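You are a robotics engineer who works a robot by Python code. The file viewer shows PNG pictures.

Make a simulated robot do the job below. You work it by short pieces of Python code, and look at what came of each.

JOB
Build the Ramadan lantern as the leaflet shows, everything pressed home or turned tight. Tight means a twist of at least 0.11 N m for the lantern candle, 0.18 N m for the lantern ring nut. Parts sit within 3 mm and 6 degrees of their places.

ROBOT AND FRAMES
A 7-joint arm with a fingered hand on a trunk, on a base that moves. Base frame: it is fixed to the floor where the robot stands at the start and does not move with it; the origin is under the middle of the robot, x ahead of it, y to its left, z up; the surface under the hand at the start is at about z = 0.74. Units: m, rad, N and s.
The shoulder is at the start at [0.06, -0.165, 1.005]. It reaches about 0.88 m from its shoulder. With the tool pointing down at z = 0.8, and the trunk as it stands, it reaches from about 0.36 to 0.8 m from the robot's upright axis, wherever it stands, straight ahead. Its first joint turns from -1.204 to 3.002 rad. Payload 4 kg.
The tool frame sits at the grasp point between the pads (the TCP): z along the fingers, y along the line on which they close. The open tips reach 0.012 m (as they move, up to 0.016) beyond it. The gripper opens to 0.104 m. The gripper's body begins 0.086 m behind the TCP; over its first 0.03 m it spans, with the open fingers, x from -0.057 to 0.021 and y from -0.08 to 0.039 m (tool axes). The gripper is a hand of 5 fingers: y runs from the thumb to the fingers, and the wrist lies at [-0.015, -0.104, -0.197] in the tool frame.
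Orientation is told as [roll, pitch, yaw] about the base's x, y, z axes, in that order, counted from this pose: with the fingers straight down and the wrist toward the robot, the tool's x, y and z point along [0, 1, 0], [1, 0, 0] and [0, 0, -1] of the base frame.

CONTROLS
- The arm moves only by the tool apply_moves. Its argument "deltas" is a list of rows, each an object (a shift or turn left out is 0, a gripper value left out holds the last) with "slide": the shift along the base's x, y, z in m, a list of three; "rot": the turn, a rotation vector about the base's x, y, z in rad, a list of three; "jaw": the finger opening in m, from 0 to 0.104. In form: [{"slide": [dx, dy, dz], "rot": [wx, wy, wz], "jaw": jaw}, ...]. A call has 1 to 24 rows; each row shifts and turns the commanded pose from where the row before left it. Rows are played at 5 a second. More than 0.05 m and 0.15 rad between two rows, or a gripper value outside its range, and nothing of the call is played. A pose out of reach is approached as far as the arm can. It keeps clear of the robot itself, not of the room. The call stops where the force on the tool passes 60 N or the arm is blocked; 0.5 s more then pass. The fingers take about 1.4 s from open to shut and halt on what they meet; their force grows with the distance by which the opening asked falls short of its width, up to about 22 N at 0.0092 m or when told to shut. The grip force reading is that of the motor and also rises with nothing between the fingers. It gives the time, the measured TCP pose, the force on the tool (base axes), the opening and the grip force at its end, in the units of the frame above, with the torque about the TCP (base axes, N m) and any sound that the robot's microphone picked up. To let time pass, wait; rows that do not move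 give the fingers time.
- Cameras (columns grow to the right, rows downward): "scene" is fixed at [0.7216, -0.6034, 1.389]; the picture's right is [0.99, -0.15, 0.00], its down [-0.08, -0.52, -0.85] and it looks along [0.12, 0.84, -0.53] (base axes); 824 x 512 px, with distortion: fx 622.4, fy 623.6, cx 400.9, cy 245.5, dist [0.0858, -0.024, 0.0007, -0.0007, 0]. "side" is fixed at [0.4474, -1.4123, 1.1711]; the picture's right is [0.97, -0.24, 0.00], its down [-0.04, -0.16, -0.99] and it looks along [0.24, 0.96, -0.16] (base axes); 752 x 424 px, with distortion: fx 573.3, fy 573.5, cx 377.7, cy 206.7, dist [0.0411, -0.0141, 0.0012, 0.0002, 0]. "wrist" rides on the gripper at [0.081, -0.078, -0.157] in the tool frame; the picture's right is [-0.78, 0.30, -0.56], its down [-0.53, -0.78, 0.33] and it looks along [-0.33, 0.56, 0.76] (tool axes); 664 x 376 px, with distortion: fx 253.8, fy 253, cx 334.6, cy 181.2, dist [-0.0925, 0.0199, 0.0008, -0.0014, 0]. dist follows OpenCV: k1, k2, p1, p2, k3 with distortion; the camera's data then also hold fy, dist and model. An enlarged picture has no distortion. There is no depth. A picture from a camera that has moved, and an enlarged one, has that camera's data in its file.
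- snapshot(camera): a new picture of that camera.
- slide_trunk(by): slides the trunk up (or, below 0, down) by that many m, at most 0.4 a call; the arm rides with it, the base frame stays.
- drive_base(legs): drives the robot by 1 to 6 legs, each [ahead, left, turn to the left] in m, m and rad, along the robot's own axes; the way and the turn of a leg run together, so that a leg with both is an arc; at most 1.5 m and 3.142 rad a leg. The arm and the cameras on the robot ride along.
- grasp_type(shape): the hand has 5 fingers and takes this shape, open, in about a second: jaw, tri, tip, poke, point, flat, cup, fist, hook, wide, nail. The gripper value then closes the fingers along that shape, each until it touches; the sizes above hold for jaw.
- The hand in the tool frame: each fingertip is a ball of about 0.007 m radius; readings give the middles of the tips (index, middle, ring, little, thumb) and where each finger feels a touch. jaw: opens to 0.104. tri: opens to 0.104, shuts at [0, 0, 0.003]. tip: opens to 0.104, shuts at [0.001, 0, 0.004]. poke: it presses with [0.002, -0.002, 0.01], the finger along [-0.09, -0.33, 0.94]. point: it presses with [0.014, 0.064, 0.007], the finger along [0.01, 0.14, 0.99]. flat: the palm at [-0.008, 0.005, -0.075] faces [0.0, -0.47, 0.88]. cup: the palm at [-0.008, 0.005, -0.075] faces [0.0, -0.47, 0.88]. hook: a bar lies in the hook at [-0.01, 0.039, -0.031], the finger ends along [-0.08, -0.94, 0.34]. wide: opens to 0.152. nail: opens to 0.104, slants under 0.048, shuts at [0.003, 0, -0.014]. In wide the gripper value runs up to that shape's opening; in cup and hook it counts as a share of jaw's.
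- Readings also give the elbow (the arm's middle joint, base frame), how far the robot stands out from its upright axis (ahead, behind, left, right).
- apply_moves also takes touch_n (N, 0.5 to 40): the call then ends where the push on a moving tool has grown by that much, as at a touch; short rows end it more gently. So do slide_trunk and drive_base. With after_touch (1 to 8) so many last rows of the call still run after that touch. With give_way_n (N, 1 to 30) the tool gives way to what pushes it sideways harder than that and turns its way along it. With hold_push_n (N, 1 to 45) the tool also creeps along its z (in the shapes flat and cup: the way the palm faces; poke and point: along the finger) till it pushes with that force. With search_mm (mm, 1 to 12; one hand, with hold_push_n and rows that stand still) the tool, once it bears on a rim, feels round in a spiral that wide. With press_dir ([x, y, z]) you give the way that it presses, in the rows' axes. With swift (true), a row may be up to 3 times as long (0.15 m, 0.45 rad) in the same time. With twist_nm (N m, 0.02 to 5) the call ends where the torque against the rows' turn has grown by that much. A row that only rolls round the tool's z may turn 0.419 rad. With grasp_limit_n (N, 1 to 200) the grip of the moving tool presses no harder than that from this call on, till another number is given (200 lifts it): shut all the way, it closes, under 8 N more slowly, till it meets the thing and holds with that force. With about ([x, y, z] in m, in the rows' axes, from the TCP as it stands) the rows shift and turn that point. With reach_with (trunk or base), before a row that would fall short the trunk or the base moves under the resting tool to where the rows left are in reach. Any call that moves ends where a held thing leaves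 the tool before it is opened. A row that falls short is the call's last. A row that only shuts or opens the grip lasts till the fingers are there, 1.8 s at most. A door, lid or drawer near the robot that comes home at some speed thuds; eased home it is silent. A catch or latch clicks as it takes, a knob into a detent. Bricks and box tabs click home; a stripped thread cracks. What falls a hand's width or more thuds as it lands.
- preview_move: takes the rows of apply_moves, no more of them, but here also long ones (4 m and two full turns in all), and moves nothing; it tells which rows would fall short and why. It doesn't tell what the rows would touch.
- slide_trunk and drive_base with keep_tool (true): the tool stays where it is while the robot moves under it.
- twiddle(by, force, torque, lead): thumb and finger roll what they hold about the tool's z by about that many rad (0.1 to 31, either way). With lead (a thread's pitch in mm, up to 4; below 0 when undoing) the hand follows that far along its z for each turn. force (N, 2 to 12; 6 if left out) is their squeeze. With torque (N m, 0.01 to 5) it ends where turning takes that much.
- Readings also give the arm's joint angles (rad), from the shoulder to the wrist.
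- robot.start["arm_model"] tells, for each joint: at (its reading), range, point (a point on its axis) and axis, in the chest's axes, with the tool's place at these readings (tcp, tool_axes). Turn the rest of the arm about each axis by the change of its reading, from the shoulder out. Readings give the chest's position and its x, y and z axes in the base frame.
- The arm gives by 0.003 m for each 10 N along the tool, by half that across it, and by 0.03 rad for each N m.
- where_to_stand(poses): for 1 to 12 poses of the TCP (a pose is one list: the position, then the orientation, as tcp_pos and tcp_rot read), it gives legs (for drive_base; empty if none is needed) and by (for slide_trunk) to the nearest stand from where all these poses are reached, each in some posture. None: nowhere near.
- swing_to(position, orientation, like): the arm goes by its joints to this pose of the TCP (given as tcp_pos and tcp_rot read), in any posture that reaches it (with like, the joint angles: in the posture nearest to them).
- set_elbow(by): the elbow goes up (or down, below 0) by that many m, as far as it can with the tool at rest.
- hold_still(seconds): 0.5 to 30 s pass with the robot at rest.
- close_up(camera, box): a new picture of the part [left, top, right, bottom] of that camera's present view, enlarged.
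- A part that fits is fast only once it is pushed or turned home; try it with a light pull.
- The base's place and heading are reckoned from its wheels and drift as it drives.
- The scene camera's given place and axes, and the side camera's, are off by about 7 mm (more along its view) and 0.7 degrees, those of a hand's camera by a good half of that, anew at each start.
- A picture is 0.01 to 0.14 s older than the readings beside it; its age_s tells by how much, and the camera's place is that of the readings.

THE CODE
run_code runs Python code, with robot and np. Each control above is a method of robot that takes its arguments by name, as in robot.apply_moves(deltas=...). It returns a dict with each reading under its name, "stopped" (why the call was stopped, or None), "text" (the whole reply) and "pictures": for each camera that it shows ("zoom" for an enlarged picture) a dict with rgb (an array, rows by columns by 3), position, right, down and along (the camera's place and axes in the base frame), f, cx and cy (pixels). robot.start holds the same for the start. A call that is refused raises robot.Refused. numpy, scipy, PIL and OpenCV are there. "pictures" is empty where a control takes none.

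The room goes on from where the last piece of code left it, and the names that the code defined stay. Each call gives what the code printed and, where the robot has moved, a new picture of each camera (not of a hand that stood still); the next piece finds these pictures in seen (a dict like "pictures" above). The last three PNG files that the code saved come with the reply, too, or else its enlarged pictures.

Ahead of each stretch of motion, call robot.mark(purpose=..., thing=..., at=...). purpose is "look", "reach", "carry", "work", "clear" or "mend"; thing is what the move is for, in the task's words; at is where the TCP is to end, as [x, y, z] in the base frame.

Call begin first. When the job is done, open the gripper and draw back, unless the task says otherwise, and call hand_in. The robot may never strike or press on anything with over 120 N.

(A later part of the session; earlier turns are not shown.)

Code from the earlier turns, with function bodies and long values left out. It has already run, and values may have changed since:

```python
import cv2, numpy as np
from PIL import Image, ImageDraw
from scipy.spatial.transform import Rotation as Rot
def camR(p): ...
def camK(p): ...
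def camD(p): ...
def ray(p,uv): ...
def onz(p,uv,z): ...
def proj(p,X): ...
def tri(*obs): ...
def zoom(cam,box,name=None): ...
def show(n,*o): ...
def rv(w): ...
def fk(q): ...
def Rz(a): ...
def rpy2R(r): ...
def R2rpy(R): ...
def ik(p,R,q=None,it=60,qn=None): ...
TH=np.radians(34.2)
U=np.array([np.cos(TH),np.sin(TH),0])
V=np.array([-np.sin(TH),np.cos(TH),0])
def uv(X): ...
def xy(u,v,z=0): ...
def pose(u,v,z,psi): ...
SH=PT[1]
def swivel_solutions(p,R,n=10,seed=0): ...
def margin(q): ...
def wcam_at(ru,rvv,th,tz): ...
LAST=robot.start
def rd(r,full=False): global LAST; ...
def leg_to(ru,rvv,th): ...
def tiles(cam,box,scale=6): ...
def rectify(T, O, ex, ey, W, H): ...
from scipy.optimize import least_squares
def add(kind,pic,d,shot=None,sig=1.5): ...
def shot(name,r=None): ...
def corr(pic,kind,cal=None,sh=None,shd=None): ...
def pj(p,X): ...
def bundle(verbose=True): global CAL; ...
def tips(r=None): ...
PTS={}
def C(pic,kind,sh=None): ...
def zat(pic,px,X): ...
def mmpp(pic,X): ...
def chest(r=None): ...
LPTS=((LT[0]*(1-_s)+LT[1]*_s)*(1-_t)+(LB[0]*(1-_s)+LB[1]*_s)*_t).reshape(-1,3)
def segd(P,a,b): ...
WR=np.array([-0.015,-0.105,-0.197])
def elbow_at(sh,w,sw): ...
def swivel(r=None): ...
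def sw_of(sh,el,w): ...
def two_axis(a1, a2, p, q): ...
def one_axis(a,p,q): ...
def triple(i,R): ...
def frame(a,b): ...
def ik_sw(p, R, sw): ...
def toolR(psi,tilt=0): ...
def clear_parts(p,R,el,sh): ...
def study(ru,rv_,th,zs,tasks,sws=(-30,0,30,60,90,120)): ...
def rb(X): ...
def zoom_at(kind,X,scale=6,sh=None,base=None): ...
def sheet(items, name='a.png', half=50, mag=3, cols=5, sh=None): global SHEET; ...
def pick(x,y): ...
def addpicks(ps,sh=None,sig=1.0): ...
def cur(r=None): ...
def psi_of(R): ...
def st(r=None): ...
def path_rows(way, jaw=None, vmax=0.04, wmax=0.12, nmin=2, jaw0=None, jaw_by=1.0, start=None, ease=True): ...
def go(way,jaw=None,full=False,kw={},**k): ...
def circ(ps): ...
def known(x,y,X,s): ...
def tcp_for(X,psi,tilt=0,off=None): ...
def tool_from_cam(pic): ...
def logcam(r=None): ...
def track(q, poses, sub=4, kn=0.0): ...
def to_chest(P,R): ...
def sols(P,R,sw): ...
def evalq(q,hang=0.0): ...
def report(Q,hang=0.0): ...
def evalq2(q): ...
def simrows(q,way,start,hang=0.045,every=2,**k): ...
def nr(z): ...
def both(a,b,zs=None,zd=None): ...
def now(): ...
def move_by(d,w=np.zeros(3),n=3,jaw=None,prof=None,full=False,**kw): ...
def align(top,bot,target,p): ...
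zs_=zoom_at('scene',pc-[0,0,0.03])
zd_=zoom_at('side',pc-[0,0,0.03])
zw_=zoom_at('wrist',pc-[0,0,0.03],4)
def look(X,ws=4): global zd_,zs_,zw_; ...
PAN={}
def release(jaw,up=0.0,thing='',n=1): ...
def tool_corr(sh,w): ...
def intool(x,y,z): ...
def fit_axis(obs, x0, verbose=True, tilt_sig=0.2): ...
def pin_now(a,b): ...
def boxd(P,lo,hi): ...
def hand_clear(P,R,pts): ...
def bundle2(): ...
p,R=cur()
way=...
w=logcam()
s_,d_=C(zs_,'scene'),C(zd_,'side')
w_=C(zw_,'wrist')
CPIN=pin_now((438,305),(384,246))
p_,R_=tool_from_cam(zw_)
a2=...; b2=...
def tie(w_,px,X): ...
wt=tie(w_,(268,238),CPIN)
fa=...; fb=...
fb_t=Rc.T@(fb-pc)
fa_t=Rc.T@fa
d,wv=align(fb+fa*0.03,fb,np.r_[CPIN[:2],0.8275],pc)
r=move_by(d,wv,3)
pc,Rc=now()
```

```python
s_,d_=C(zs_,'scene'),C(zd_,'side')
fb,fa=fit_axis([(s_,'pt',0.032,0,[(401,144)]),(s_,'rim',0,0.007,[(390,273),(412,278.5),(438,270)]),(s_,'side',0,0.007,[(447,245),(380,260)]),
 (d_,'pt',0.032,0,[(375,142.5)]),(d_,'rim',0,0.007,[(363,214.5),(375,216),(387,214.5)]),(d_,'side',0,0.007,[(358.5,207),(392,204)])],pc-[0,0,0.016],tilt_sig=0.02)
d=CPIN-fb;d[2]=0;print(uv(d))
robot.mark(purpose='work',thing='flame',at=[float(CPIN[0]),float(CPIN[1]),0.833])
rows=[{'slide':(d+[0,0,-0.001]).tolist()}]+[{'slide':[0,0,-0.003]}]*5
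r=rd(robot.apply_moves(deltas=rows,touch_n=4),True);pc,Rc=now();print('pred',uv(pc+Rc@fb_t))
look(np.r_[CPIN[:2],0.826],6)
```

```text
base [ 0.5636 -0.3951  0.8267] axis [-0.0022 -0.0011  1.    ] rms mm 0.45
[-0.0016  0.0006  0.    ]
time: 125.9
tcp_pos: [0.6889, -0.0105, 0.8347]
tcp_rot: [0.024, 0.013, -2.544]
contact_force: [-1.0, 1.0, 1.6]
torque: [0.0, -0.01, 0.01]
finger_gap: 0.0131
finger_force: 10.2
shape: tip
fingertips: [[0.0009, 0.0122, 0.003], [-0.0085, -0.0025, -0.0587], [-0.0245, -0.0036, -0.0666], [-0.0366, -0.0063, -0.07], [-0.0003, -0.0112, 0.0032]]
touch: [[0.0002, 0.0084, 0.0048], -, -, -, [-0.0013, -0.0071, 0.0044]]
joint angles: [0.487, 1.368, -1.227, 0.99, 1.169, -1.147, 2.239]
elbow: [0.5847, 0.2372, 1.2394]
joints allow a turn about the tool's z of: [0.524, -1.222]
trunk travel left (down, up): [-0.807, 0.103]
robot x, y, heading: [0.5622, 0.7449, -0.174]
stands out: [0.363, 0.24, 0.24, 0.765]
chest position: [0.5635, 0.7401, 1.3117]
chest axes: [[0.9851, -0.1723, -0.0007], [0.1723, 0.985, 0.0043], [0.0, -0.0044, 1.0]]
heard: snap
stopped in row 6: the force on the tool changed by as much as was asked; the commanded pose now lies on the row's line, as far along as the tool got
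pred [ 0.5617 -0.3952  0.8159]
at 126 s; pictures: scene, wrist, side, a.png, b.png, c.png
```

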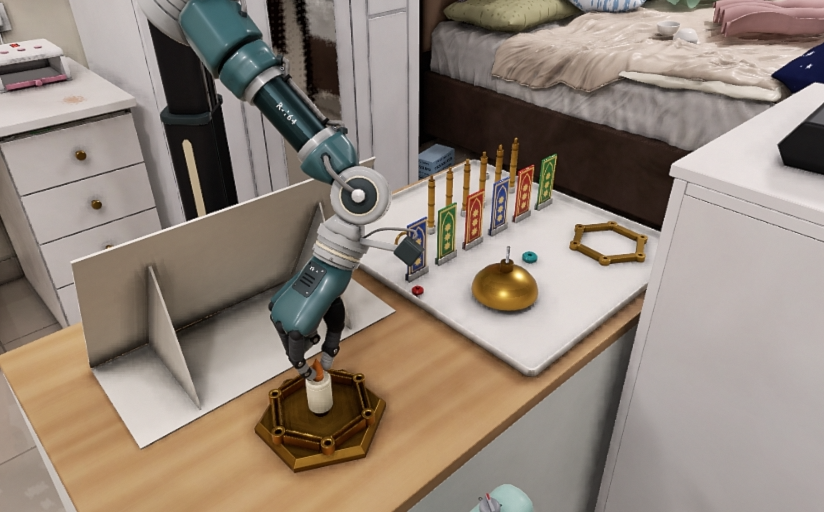

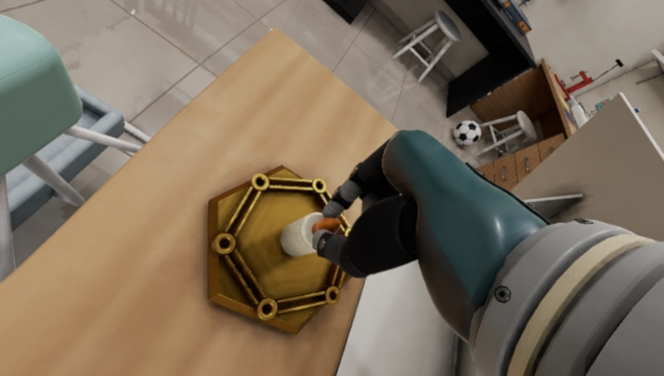

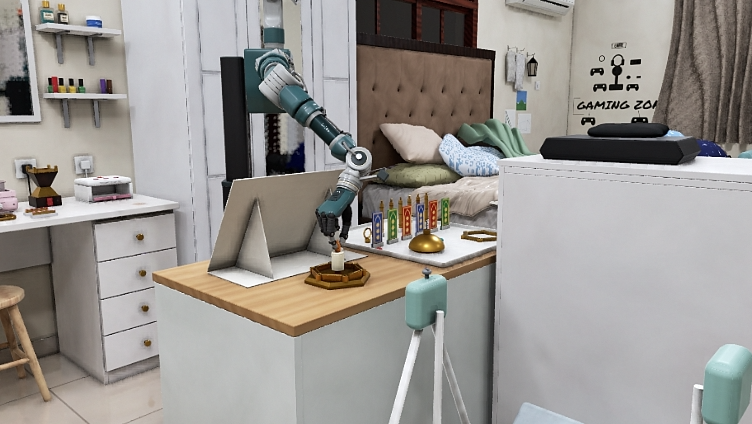

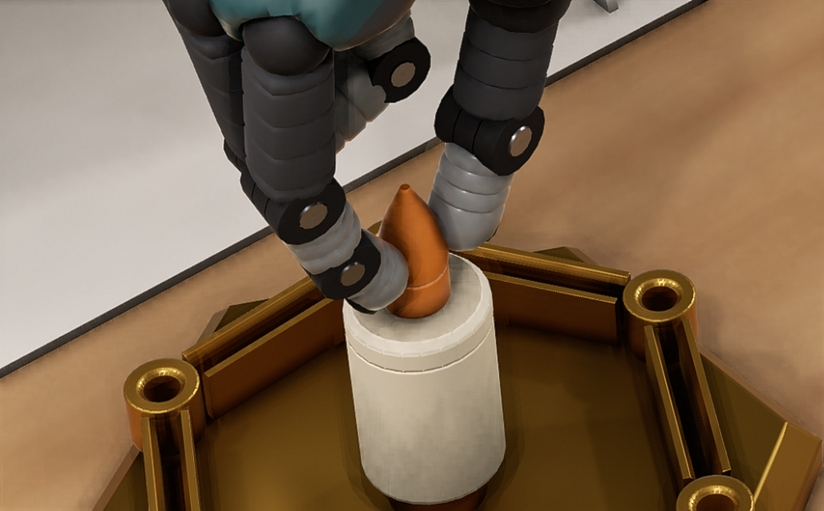

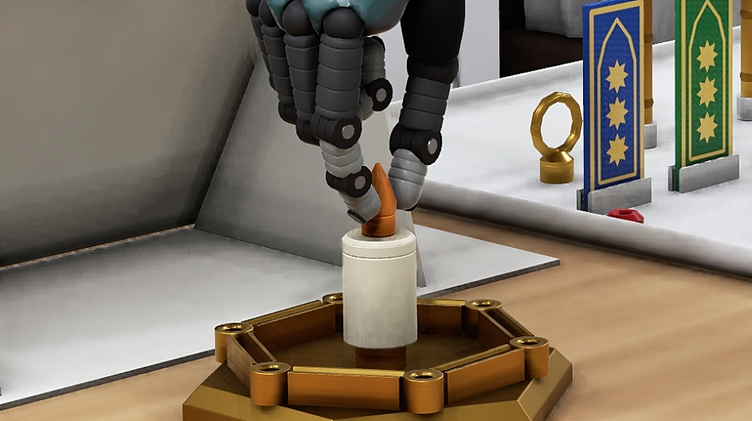

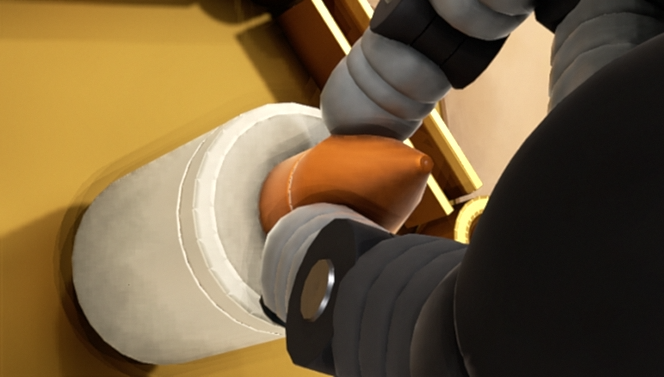

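```python
tip0,_=both((405,187),(378,163));print(uv(tip0))
r=rd(robot.apply_moves(deltas=[{'slide':[0,0,0.001]}]*4,touch_n=2.5),True)
zs_=zoom_at('scene',np.r_[CPIN[:2],0.826]);zd_=zoom_at('side',np.r_[CPIN[:2],0.826]);Image.fromarray(np.hstack([zs_['rgb'][100:421,250:600],zd_['rgb'][100:421,250:500]])).save('a.png')
print(pj(C(zs_,'scene'),tip0)-[250,100],pj(C(zd_,'side'),tip0)-[250-350,100])
```

```text
[ 0.5621 -0.3946  0.847 ]
time: 127.3
tcp_pos: [0.6884, -0.0106, 0.8356]
tcp_rot: [0.022, 0.015, -2.541]
contact_force: [-0.2, -0.7, 0.1]
torque: [-0.02, 0.03, 0.0]
finger_gap: 0.011
finger_force: 8.7
shape: tip
fingertips: [[0.0014, 0.0111, 0.003], [-0.0085, -0.0025, -0.0587], [-0.0245, -0.0036, -0.0666], [-0.0366, -0.0063, -0.07], [-0.0003, -0.0112, 0.0032]]
touch: [[-0.0001, 0.0072, 0.0046], -, -, -, [-0.0001, -0.0064, 0.0046]]
joint angles: [0.485, 1.375, -1.227, 1.002, 1.168, -1.148, 2.244]
elbow: [0.5825, 0.2385, 1.2396]
joints allow a turn about the tool's z of: [0.524, -1.222]
trunk travel left (down, up): [-0.806, 0.104]
robot x, y, heading: [0.5623, 0.7448, -0.174]
stands out: [0.362, 0.24, 0.24, 0.765]
chest position: [0.5639, 0.7388, 1.3122]
chest axes: [[0.9851, -0.1722, -0.001], [0.1722, 0.9851, 0.0048], [0.0001, -0.0049, 1.0]]
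stopped in row 4: the force on the tool changed by as much as was asked; the commanded pose now lies on the row's line, as far along as the tool got
[154.5999  86.9114] [478.1898  62.9383]
at 127 s; pictures: scene, wrist, side, a.png
```

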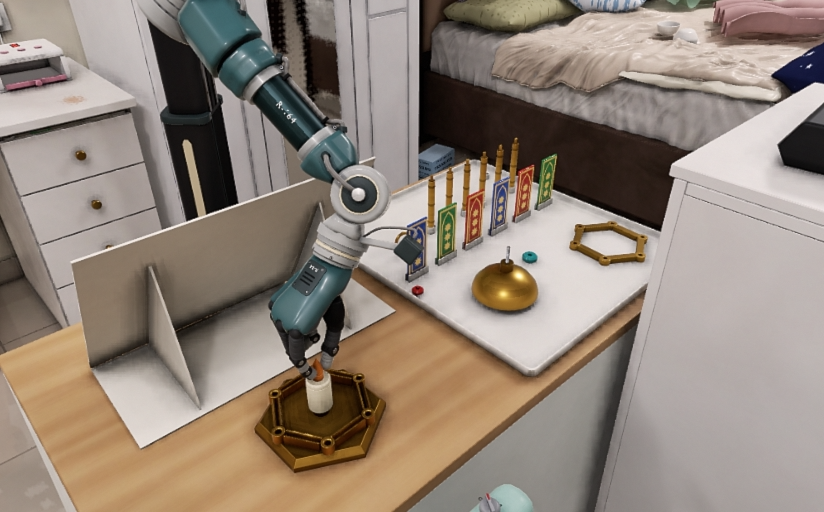

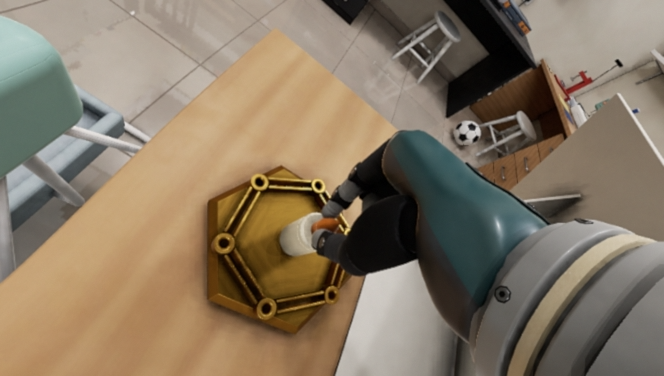

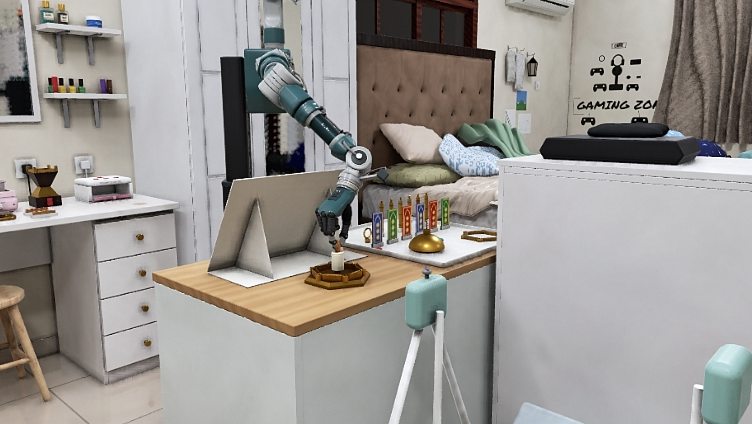

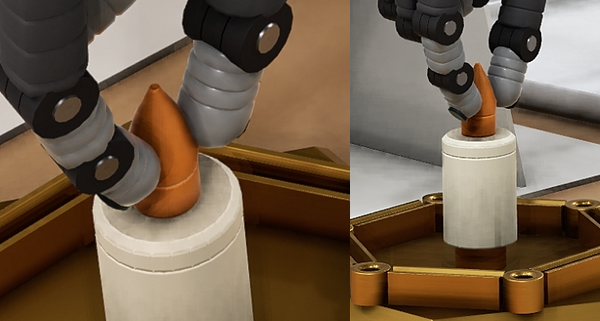

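```python
SK=np.array([PTS['K%d'%i] for i in range(6)]);LC=SK.mean(0)
az=np.degrees(np.arctan2((SK-LC)@V,(SK-LC)@U));AZ0=np.mean((az-60*np.arange(6)+180)%360-180);RS=np.linalg.norm((SK-LC)[:,:2],axis=1).mean();print(uv(LC),AZ0,RS)
def dirv(a): a=np.radians(a+AZ0);return U*np.cos(a)+V*np.sin(a)
def slot(a,z): return np.r_[(LC+dirv(a)*RS*np.cos(np.pi/6))[:2],z]
Cp,Cr=chest();Cp0=Cp.copy()
for zs in(1.17,1.22):
  Cp=np.r_[Cp0[:2],zs]
  for tl in(-25,-12,0,12):
    for sw in(20,45,70,95):
        P=slot(90,0.862);R=toolR(-270,tl)
        for q in ik_sw(*to_chest(P,R),np.radians(sw)):
            if q[5]<0 and margin(np.r_[q[:4],0,0,0])>-0.3:
                q=q.copy();q[6]+=2*np.pi*(q[6]<-2);print(zs,tl,sw,'d %.3f'%np.linalg.norm(P+R@WR-Cp-Cr@SH),'m %.2f'%margin(q),q.round(2),'clear %.3f'%evalq(q)[4])
Cp=Cp0.copy()
```

```text
[ 0.5626 -0.3938  0.7707] 0.2850142378438865 0.06610653402744772
1.17 -25 20 d 0.613 m -0.35 [-1.09  1.98 -0.1   0.89  2.32 -1.6   3.36] clear 0.056
1.17 -25 45 d 0.613 m -0.46 [ 1.98  1.34 -2.77  0.89  1.94 -1.76  3.46] clear 0.056
1.17 -25 45 d 0.613 m -0.46 [-1.17  1.8   0.37  0.89  1.94 -1.76  3.46] clear 0.056
1.17 -25 70 d 0.613 m -0.49 [ 1.09  1.45 -1.5   0.89  1.56 -1.95  3.5 ] clear 0.049
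1.17 -25 95 d 0.613 m -0.45 [ 0.29  1.32 -0.32  0.89  1.15 -2.14  3.45] clear 0.018
1.17 -12 20 d 0.621 m -0.14 [-1.02  1.94 -0.17  0.83  2.47 -1.61  3.14] clear 0.052
1.17 -12 45 d 0.621 m -0.25 [-1.04  1.77  0.25  0.83  2.08 -1.75  3.25] clear 0.052
1.17 -12 70 d 0.621 m -0.31 [ 1.07  1.49 -1.46  0.83  1.7  -1.92  3.31] clear 0.052
1.17 -12 95 d 0.621 m -0.30 [ 0.2   1.36 -0.2   0.83  1.3  -2.1   3.3 ] clear 0.030
1.17 0 20 d 0.633 m 0.07 [-1.06  1.88 -0.15  0.71  2.6  -1.68  2.93] clear 0.051
1.17 0 45 d 0.633 m -0.26 [ 2.04  1.41 -2.83  0.71  2.21 -1.79  3.05] clear 0.051
1.17 0 45 d 0.633 m -0.05 [-1.11  1.74  0.31  0.71  2.21 -1.79  3.05] clear 0.051
1.17 0 70 d 0.633 m -0.12 [ 0.94  1.49 -1.33  0.71  1.82 -1.93  3.12] clear 0.051
1.17 0 95 d 0.633 m -0.13 [ 0.2   1.38 -0.18  0.71  1.42 -2.08  3.13] clear 0.037
1.17 12 20 d 0.650 m -0.18 [-1.33  1.82  0.11  0.5   2.71 -1.83  2.73] clear 0.052
1.17 12 45 d 0.650 m 0.11 [ 1.6   1.41 -2.4   0.5   2.32 -1.89  2.82] clear 0.052
1.17 12 70 d 0.650 m 0.02 [ 0.87  1.44 -1.26  0.5   1.92 -1.99  2.89] clear 0.052
1.17 12 95 d 0.650 m -0.09 [ 0.41  1.37 -0.37  0.5   1.51 -2.1   2.9 ] clear 0.039
1.22 -25 20 d 0.626 m -0.35 [-1.42  1.96  0.19  0.78  2.31 -1.57  3.35] clear 0.056
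1.22 -25 45 d 0.626 m -0.44 [ 1.48  1.32 -2.31  0.78  1.92 -1.71  3.44] clear 0.056
1.22 -25 70 d 0.626 m -0.46 [ 0.79  1.35 -1.24  0.78  1.52 -1.88  3.46] clear 0.056
1.22 -25 95 d 0.626 m -0.42 [ 0.36  1.24 -0.41  0.78  1.1  -2.04  3.42] clear 0.033
1.22 -12 20 d 0.632 m -0.23 [-1.38  1.91  0.16  0.72  2.46 -1.58  3.13] clear 0.052
1.22 -12 45 d 0.632 m -0.23 [ 1.5   1.36 -2.33  0.72  2.06 -1.71  3.23] clear 0.052
1.22 -12 70 d 0.632 m -0.27 [ 0.72  1.39 -1.15  0.72  1.66 -1.86  3.28] clear 0.052
1.22 -12 95 d 0.632 m -0.25 [ 0.3   1.28 -0.32  0.72  1.25 -2.01  3.26] clear 0.046
1.22 0 45 d 0.644 m -0.01 [ 1.34  1.38 -2.16  0.59  2.18 -1.75  3.01] clear 0.051
1.22 0 70 d 0.644 m -0.06 [ 0.68  1.38 -1.1   0.59  1.78 -1.87  3.06] clear 0.051
1.22 0 95 d 0.644 m -0.06 [ 0.34  1.29 -0.34  0.59  1.36 -2.    3.06] clear 0.051
1.22 12 20 d 0.660 m 0.14 [ 1.14  1.26 -2.39  0.26  2.7  -1.87  2.68] clear 0.052
1.22 12 45 d 0.660 m 0.10 [ 0.99  1.29 -1.81  0.26  2.28 -1.9   2.73] clear 0.052
1.22 12 70 d 0.660 m 0.05 [ 0.79  1.28 -1.19  0.26  1.86 -1.95  2.76] clear 0.052
1.22 12 95 d 0.660 m -0.00 [ 0.65  1.25 -0.62  0.26  1.42 -2.01  2.76] clear 0.052
at 127 s; pictures: none, as the robot has not moved
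```

```python
release(0.034,0,'flame');p,R=cur();Cp,Cr=chest()
P6c=(PAN[6][0]+PAN[6][1])/2-V*0.002
robot.mark(purpose='reach',thing='green panel',at=[float(P6c[0]),float(P6c[1]),0.852])
way=[(p+[0,0,0.045],-180),(xy(0.72,-0.42,0.935),-155),(xy(1.0,-0.38,0.945),-80),(xy(1.19,-0.29,0.925),-18),(np.r_[P6c[:2],0.892],-1)]
r=go(way,jaw=0.058,vmax=0.045,wmax=0.14);w=logcam();pc,Rc=tool_from_cam(w);shot('w10')
look(P6c,4);print(pj(C(zw_,'wrist'),PAN[6][0]),pj(C(zw_,'wrist'),PAN[6][1]))
```

```text
t 129.0 uvz [ 0.5639 -0.397   0.8363] rpy [0.022, 0.015, -2.541] F [0.4, 0.3, -0.3] T [-0.01, 0.01, 0.0] gap 0.0343 0.1 stop: None
t 135.3 uvz [ 1.2497 -0.2592  0.8898] rpy [0.005, -0.004, 0.58] F [-0.4, 0.2, -0.3] T [-0.02, 0.01, 0.01] gap 0.0566 0.0 stop: None
   psi -1.0 sw 100 q [ 1.009  0.661 -1.285  1.175  1.433 -0.719 -0.391] elbow [ 0.8496 -0.1663  1.1695] chest z 1.3135 leaflet el 0.128
   miss mm [-1.5  1.4 -2.2]
[292.5435 280.4445] [364.4103  97.4   ]
at 135 s; pictures: scene, wrist, side, a.png, b.png, c.png
```

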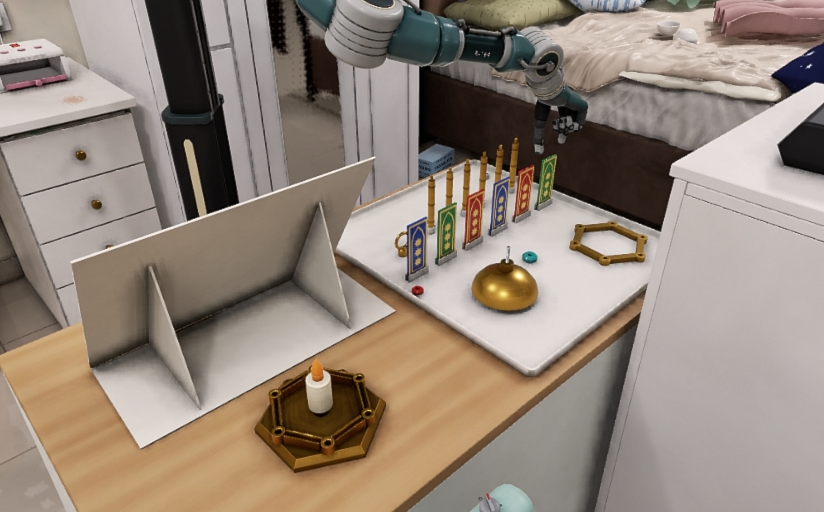

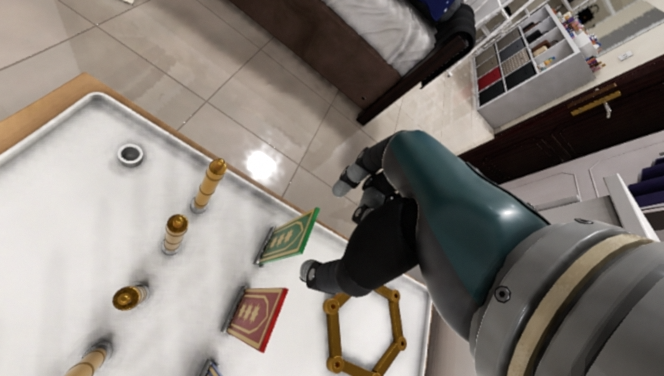

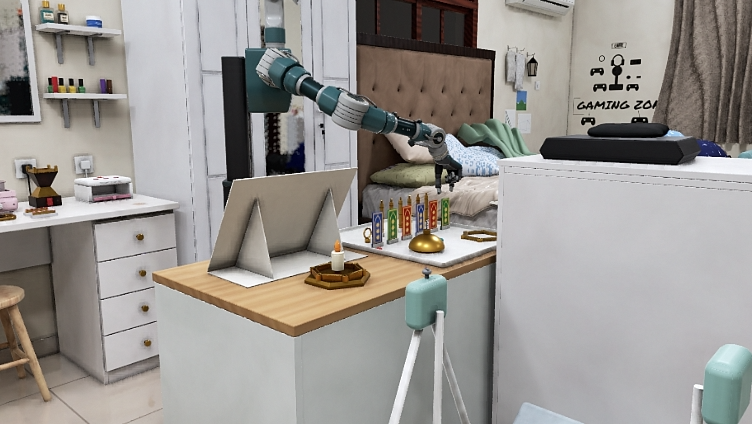

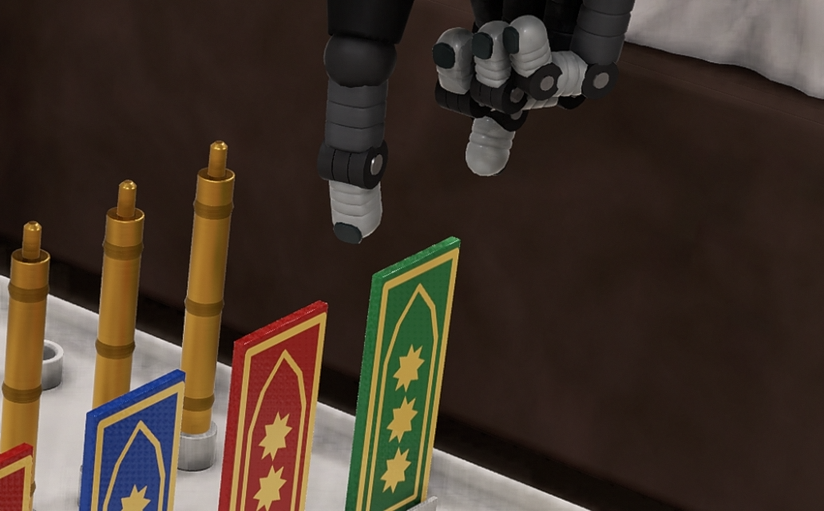

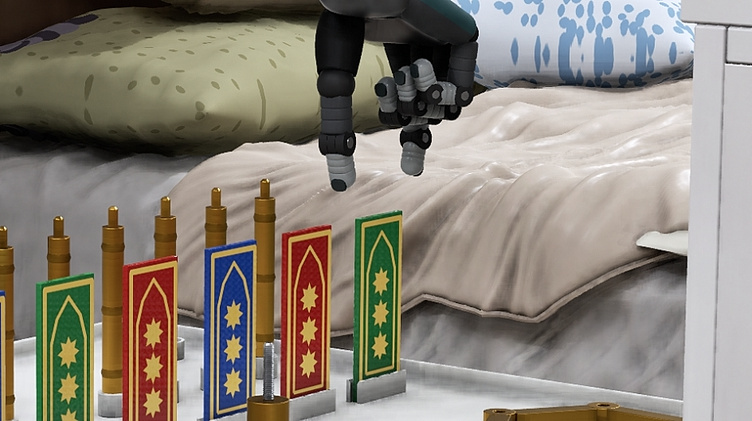

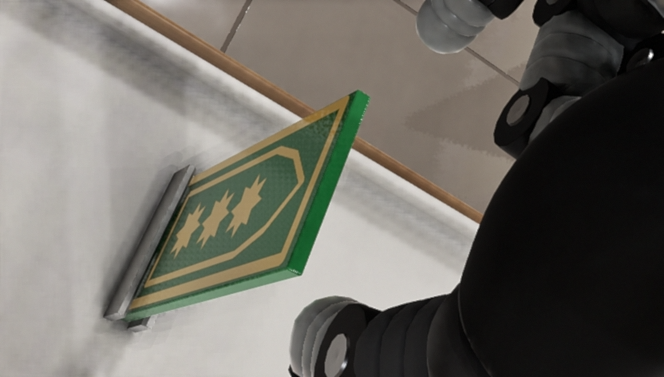

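```python
def wtool(px,z,pic=None):
    pic=pic or zw_;p,R=tool_from_cam(pic);return R.T@(onz(C(pic,'wrist'),px,z)-p)
c4=np.array([wtool(px,0.8595) for px in[(286,266),(302,275),(357,90),(369,97)]]);print(c4,c4.mean(0),np.linalg.norm(c4[0]-c4[2]),np.linalg.norm(c4[0]-c4[1]))
print(LAST['fingertips'][0],LAST['fingertips'][4])
s_,d_=C(zs_,'scene'),C(zd_,'side')
a=both((376,277),(358,219));b=both((456,238),(400,210.5));print(uv(a[0]),uv(b[0]),Rc.T@((a[0]+b[0])/2-pc))
m=c4.mean(0);e=(c4[2]+c4[3]-c4[0]-c4[1]);yaw=np.arctan2(e[0],e[1]);print('yaw',np.degrees(yaw))
d=Rc@(m+[0,0,0.009]-np.array([0.0005,-0.0007,0.003]));print(uv(d))
r=move_by(d,np.array([0,0,yaw+0.0]),n=3,touch_n=3);w=logcam();pc,Rc=tool_from_cam(w);print(uv(pc))
look(P6c,4)
```

```text
[[ 0.0029 -0.0201  0.0297]
 [-0.0012 -0.0202  0.0297]
 [ 0.0029  0.0239  0.0299]
 [-0.0006  0.024   0.0299]] [0.001  0.0019 0.0298] 0.043981728066938466 0.004074782669898587
[-0.0002, 0.0351, 0.0034] [0.0004, -0.0354, 0.0023]
[ 1.2304 -0.2585  0.8594] [ 1.2762 -0.2585  0.8593] [0.0007 0.0026 0.03  ]
yaw 0.3722038605690791
[ 0.0028  0.0006 -0.0358]
t 137.2 uvz [ 1.2539 -0.2603  0.854 ] rpy [0.005, -0.004, 0.579] F [-0.2, 0.6, 0.2] T [0.03, 0.01, -0.01] gap 0.0566 0.0 stop: None
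[ 1.2536 -0.2593  0.8546]
at 137 s; pictures: scene, wrist, side, a.png, b.png, c.png
```

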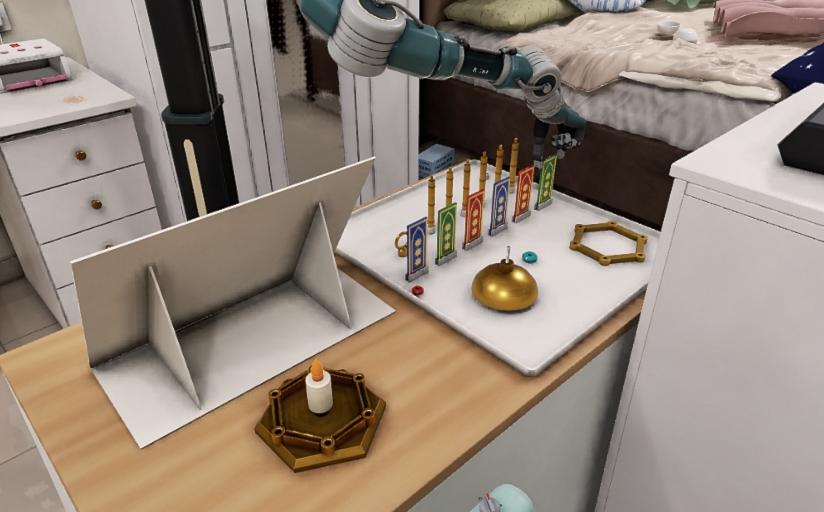

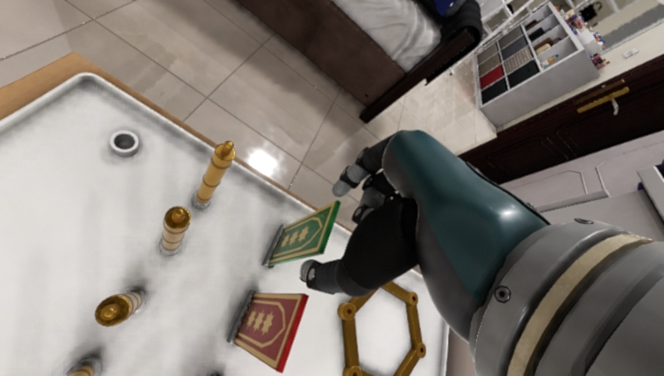

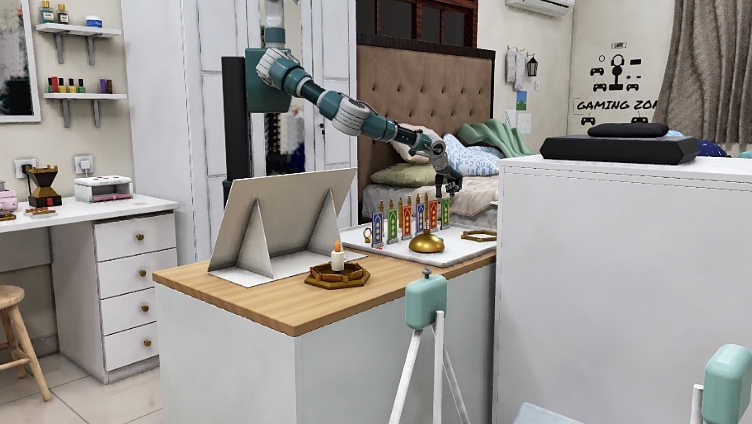

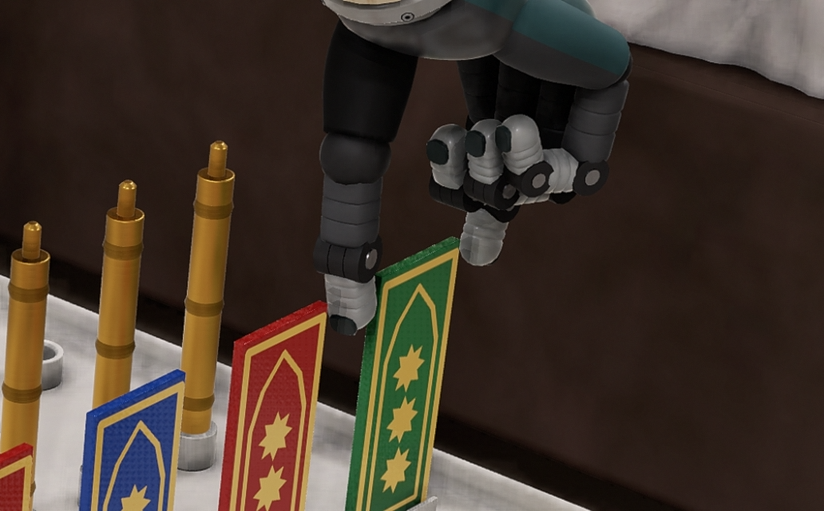

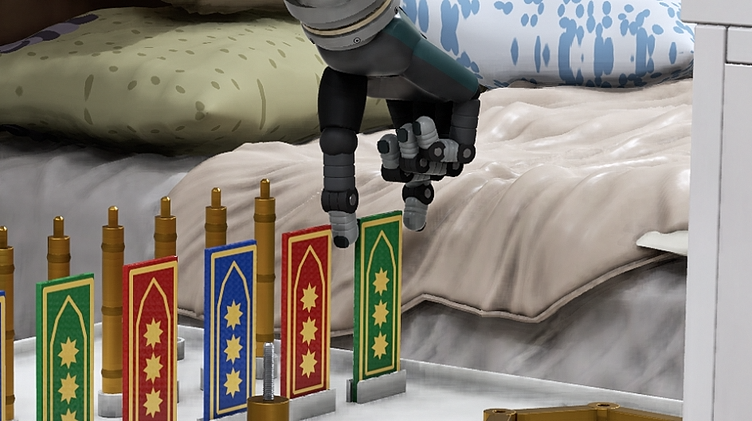

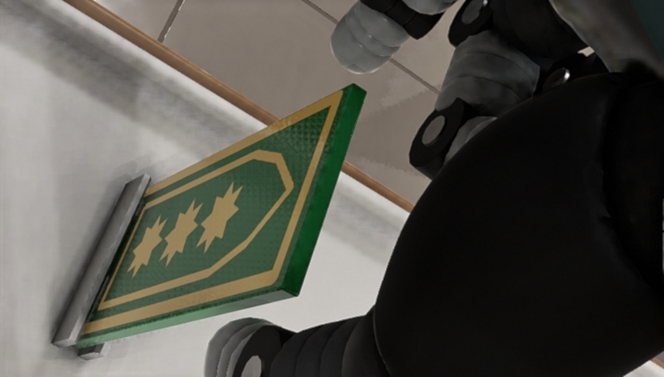

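```python
c4=np.array([wtool(px,0.8595) for px in[(278,286),(298,295),(352,83),(366,90)]]);print(c4,c4.mean(0));m=c4.mean(0)
d=Rc@(m+[0,0,0.010]-np.array([0.0004,-0.0005,0.003]));print(uv(d))
r=rd(robot.apply_moves(deltas=[{'slide':d.tolist(),'jaw':0.052},{'jaw':0.0}],grasp_limit_n=16));print(r['fingertips'][0],r['fingertips'][4],r.get('touch'));w=logcam();pc,Rc=tool_from_cam(w)
look(P6c,4)
```

```text
[[ 0.003  -0.0245 -0.005 ]
 [-0.0014 -0.0242 -0.005 ]
 [ 0.0026  0.0199 -0.0048]
 [-0.0009  0.0203 -0.0048]] [ 0.0008 -0.0021 -0.0049]
[-0.0016  0.0005 -0.0021]
t 138.6 uvz [ 1.253  -0.2583  0.8534] rpy [0.005, -0.005, 0.579] F [0.5, 0.0, -0.1] T [0.01, -0.01, -0.01] gap 0.0385 15.7 stop: None
[0.0014, 0.0259, 0.0043] [-0.0005, -0.0278, 0.0031] [[0.0012, 0.0214, 0.0046], None, None, None, [-0.0002, -0.0223, 0.0026]]
at 139 s; pictures: scene, wrist, side, a.png, b.png, c.png
```

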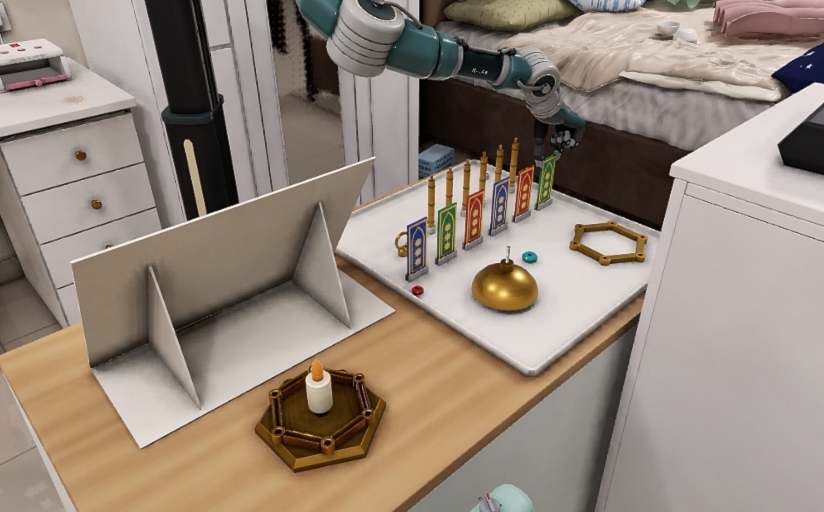

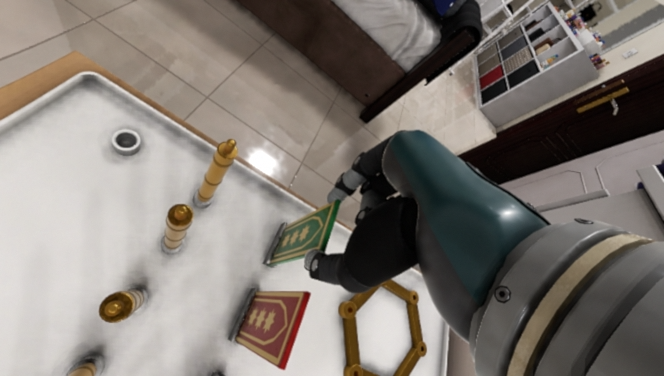

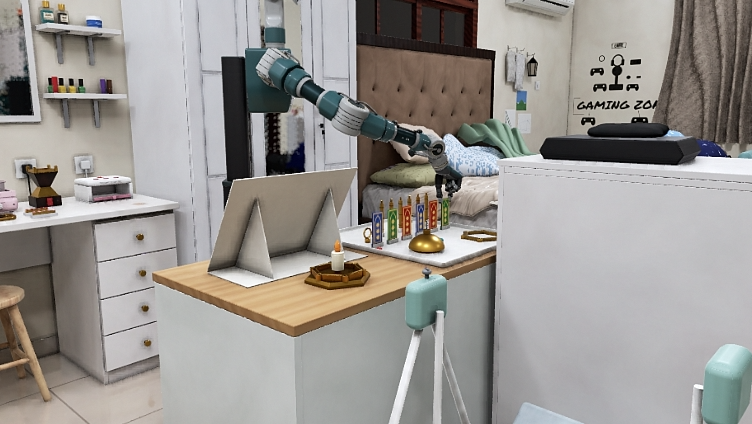

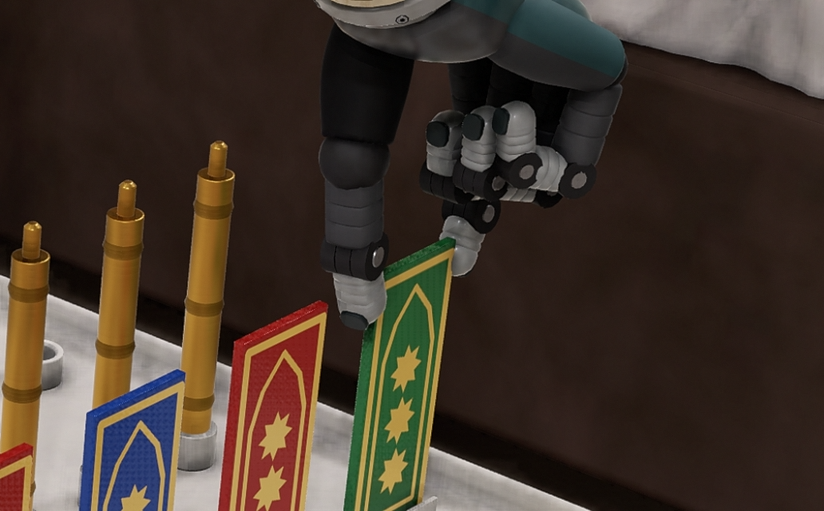

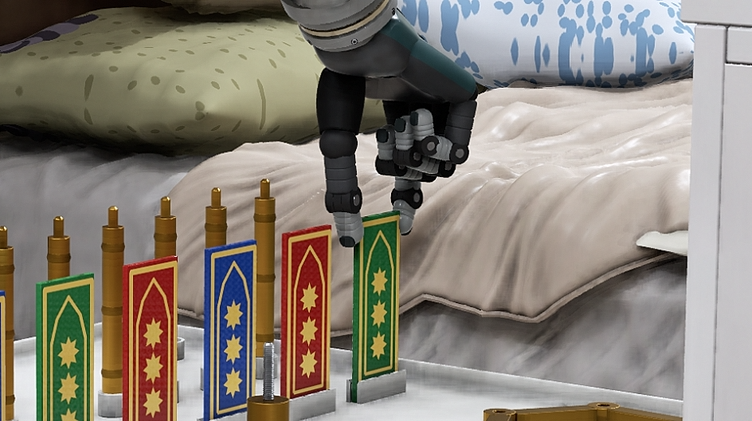

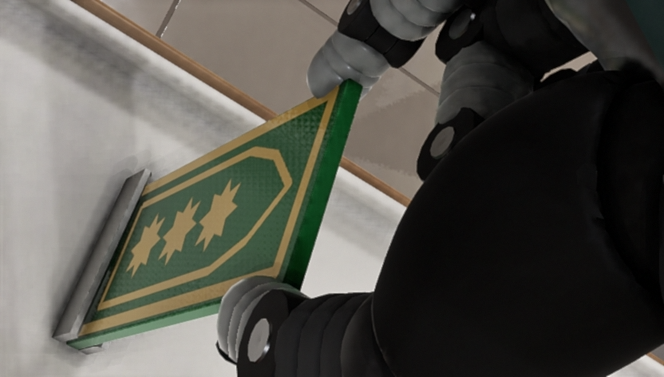

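```python
def check(way,hang,**k):
    global Cp,Cr
    Cp,Cr=chest();rows,poses=path_rows(way,**k);Q=track(np.array(LAST['joint angles']),[to_chest(*p) for p in poses])
    ev=[evalq(q) for q in Q];cl=[min(min(clear_parts(e[0],e[1],e[2],Cp+Cr@SH).values()),hand_clear(e[0],e[1],LPTS)) for e in ev]
    err=max(np.linalg.norm(e[0]-p[0]) for e,p in zip(ev,poses))
    print('rows',len(rows),'min clear %.3f at row %d'%(min(cl),np.argmin(cl)),'min margin %.2f'%min(margin(q) for q in Q),'err %.4f'%err,'max dq %.2f'%np.abs(np.diff(Q,axis=0)).max(),'end sw %.0f'%ev[-1][5],Q[-1].round(2))
    return min(cl),Q
p,R=cur();S90=slot(90,0.893)
way=[(p+[0,0,0.03],-1),(xy(1.20,-0.32,0.955),-20),(xy(1.0,-0.39,0.985),-80),(xy(0.74,-0.39,0.965),-155),(xy(0.60,-0.343,0.92),-177),(S90,-180+AZ0)]
c,Q=check(way,0.11,vmax=0.042,wmax=0.13);assert c>0.03
robot.mark(purpose='carry',thing='green panel',at=slot(90,0.862).tolist())
r=go(way,vmax=0.042,wmax=0.13);w=logcam();pc,Rc=tool_from_cam(w);print(r.get('touch'))
def look2(X,s=4,ws=4):
    global zs_,zd_,zw_
    zs_=zoom_at('scene',X,s);zd_=zoom_at('side',X,6);zw_=zoom_at('wrist',X,ws)
    for n,z in zip('abc',(zs_,zd_,zw_)): Image.fromarray(z['rgb']).save(n+'.png')
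look2(pc-[0,0,0.062])
```

```text
rows 28 min clear 0.036 at row 26 min margin 0.48 err 0.0000 max dq 0.17 end sw 49 [ 0.59  1.63 -1.41  1.4   1.2  -1.19  2.4 ]
t 145.5 uvz [ 0.5633 -0.3359  0.8923] rpy [-0.008, 0.001, -2.534] F [0.2, -0.2, 0.2] T [-0.01, -0.02, 0.01] gap 0.0373 15.6 stop: None
   psi -179.4 sw 49 q [ 0.553  1.637 -1.363  1.422  1.194 -1.201  2.403] elbow [ 0.5779 -0.1077  1.3159] chest z 1.3115 leaflet hand 0.041
   miss mm [ 1.   0.7 -0.7]
[[0.0014, 0.0221, 0.0035], None, None, None, [0.0011, -0.023, 0.0023]]
at 146 s; pictures: scene, wrist, side, a.png, b.png, c.png
```

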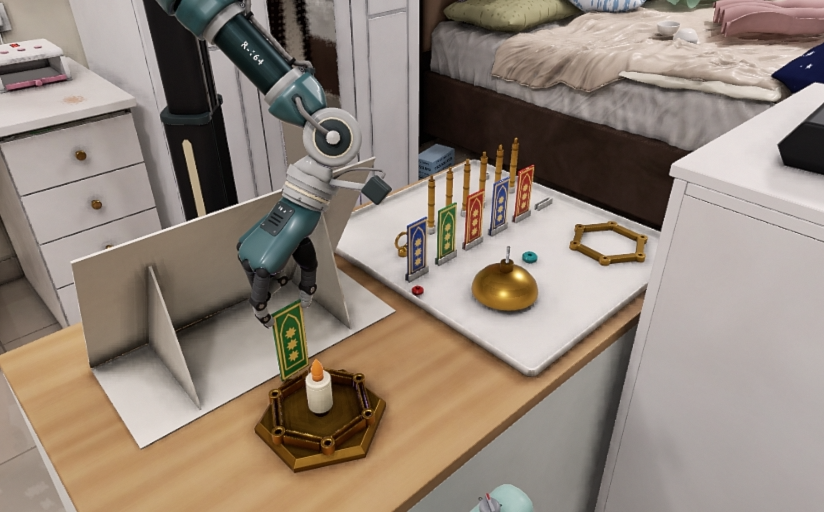

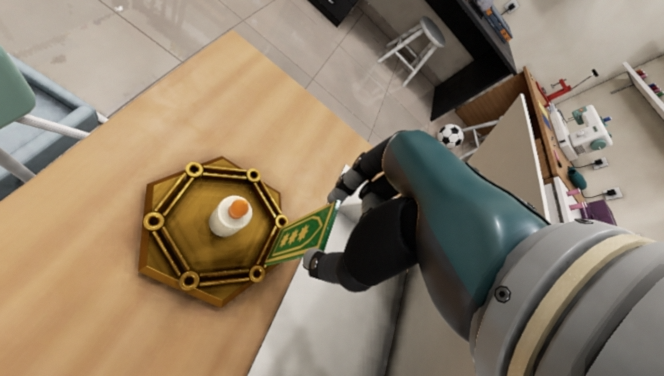

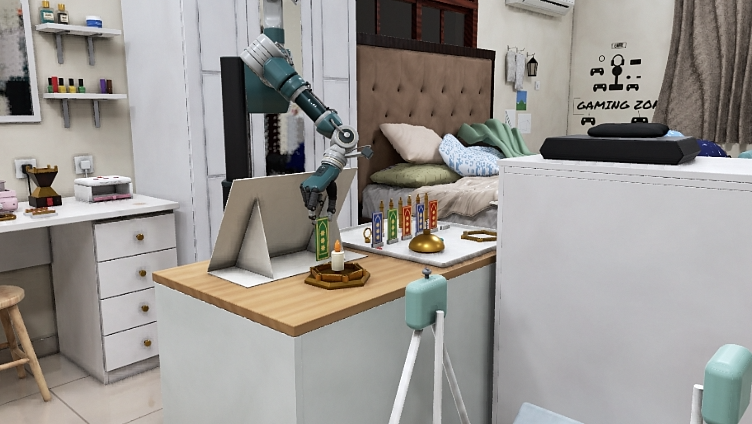

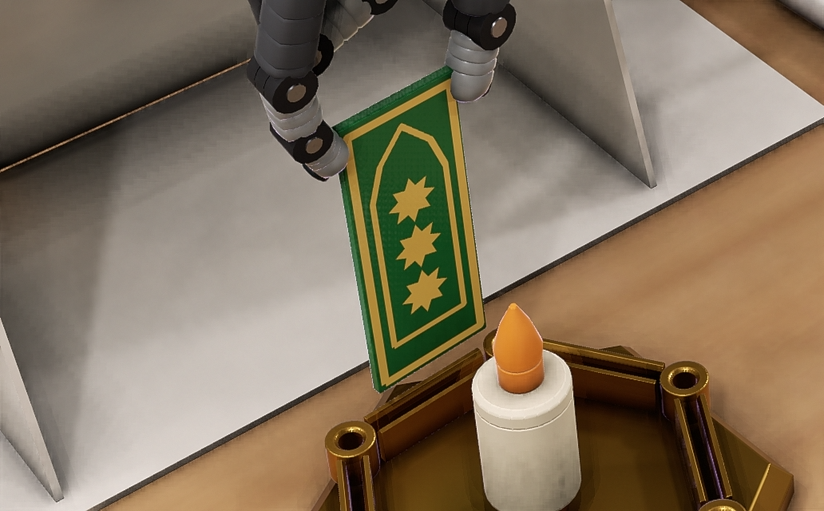

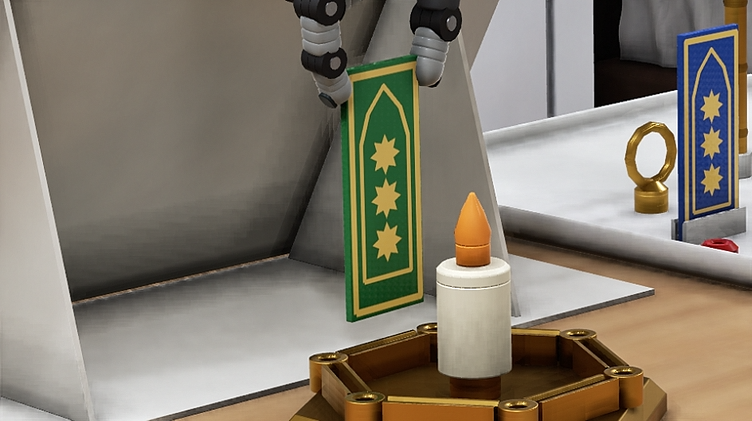

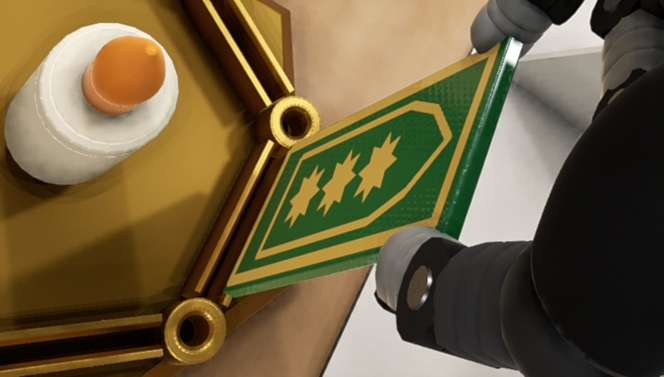

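```python
PW,PT_,PH=0.0228,0.002,0.112
def fit_panel(obs,b0,az0,free=False):
    # panel axes: ex along the width at azimuth az0, ey = z x ex; obs: (pic,(sx,sy,sz),px)
    R0=Rz(np.radians(az0)+TH)
    def res(x):
        R=rv(x[3:6])@R0;W,H=(x[6],x[7]) if free else (PW,PH);out=[]
        for pic,s,px in obs:
            X=x[:3]+R@np.array([s[0]*W,s[1]*PT_,s[2]*H]);o,d=ray(pic,px);e=(X-o)-d*((X-o)@d);out+=list(camR(pic)[:2]@e/3e-4)
        return np.r_[out,x[3:6]/0.2]
    r=least_squares(res,np.r_[b0,0,0,0,PW,PH] if free else np.r_[b0,0,0,0],x_scale=1e-3,loss='soft_l1')
    print('bottom',uv(r.x[:3]),'turn deg (u,v,z)',np.degrees(uv(r.x[3:6])).round(1),r.x[6:],'rms mm %.2f'%(0.3*np.sqrt(np.mean(r.fun**2))))
    return r.x[:3],rv(r.x[3:6])@R0
def tie2(w_,prs):
    A=np.zeros((3,3));b=np.zeros(3)
    for px,X in prs:
        o,d=ray(w_,px);M=np.eye(3)-np.outer(d,d);A+=M;b+=M@(X-o)
    e=np.linalg.solve(A+0.05*np.eye(3),b);q=dict(w_);q['position']=w_['position']+e;print('tie mm',(uv(e)*1000).round(1));return q
s_,d_=C(zs_,'scene'),C(zd_,'side');wt=tie2(C(zw_,'wrist'),[((294,121),PTS['K2']),((194,330),PTS['K1'])])
ob=[(s_,(-1,-1,0),(381,392)),(s_,(1,-1,0),(486,327)),(s_,(-1,-1,1),(341,135)),(d_,(-1,-1,0),(355,321)),(d_,(1,-1,0),(423,302)),(d_,(-1,-1,1),(350,72)),(d_,(1,-1,1),(416,58)),(wt,(1,-1,0),(224,293)),(wt,(-1,-1,0),(290,149)),(wt,(-1,-1,1),(506,37))]
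pb,pR=fit_panel(ob,pc-[0,0,0.107],AZ0,True);print('slot',uv(slot(90,0.77)))
```

```text
tie mm [ 0.9  2.1 -0.7]
bottom [ 0.5646 -0.336   0.7843] turn deg (u,v,z) [ 0.5 -0.6  1.1] [0.0218 0.1119] rms mm 0.45
slot [ 0.5623 -0.3366  0.77  ]
at 146 s; pictures: none, as the robot has not moved
```

```python
PW=0.022
def panel_align(pb,pR,a,z,p):
    # smallest turn that stands the panel in slot a
    Rs=[Rz(np.radians(a+AZ0+k)+TH) for k in(90,-90)];Rt=min(Rs,key=lambda M:np.linalg.norm(Rot.from_matrix(M@pR.T).as_rotvec()))
    wv=Rot.from_matrix(Rt@pR.T).as_rotvec();return slot(a,z)+rv(wv)@(p-pb)-p,wv
def insert(d,wv,depth,step=0.004,touch=4,n=2):
    rows=[{'slide':(d/n).tolist(),'rot':(wv/n).tolist()}]*n+[{'slide':[0,0,-step]}]*int(np.ceil(depth/step))
    r=rd(robot.apply_moves(deltas=rows,touch_n=touch));print([l for l in r['text'].split('\n') if 'heard' in l]);return r
pb_t=Rc.T@(pb-pc)
d,wv=panel_align(pb,pR,90,0.777,pc);print(uv(d),np.degrees(wv))
r=insert(d,wv,0.026);pc,Rc=now();print('pred',uv(pc+Rc@pb_t));st()
look2(pc-[0,0,0.062])
```

```text
[-0.0012  0.0004 -0.0073] [-0.7527  0.2416 -1.0743]
t 147.9 uvz [ 0.5599 -0.3355  0.8643] rpy [0.001, -0.009, -2.557] F [0.3, -0.1, 1.2] T [-0.02, -0.03, -0.01] gap 0.0378 15.7 stop: stopped in row 9: the force on the tool changed by as much as was asked; the commanded pose now lies on the row's line, as far along as the tool got
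[]
pred [ 0.5609 -0.335   0.7569]
   psi 179.3 sw 47 q [ 0.524  1.573 -1.381  1.353  1.187 -1.166  2.438] elbow [ 0.5869 -0.1142  1.297 ] chest z 1.3115 leaflet wrist 0.038
at 148 s; pictures: scene, wrist, side, a.png, b.png, c.png
```

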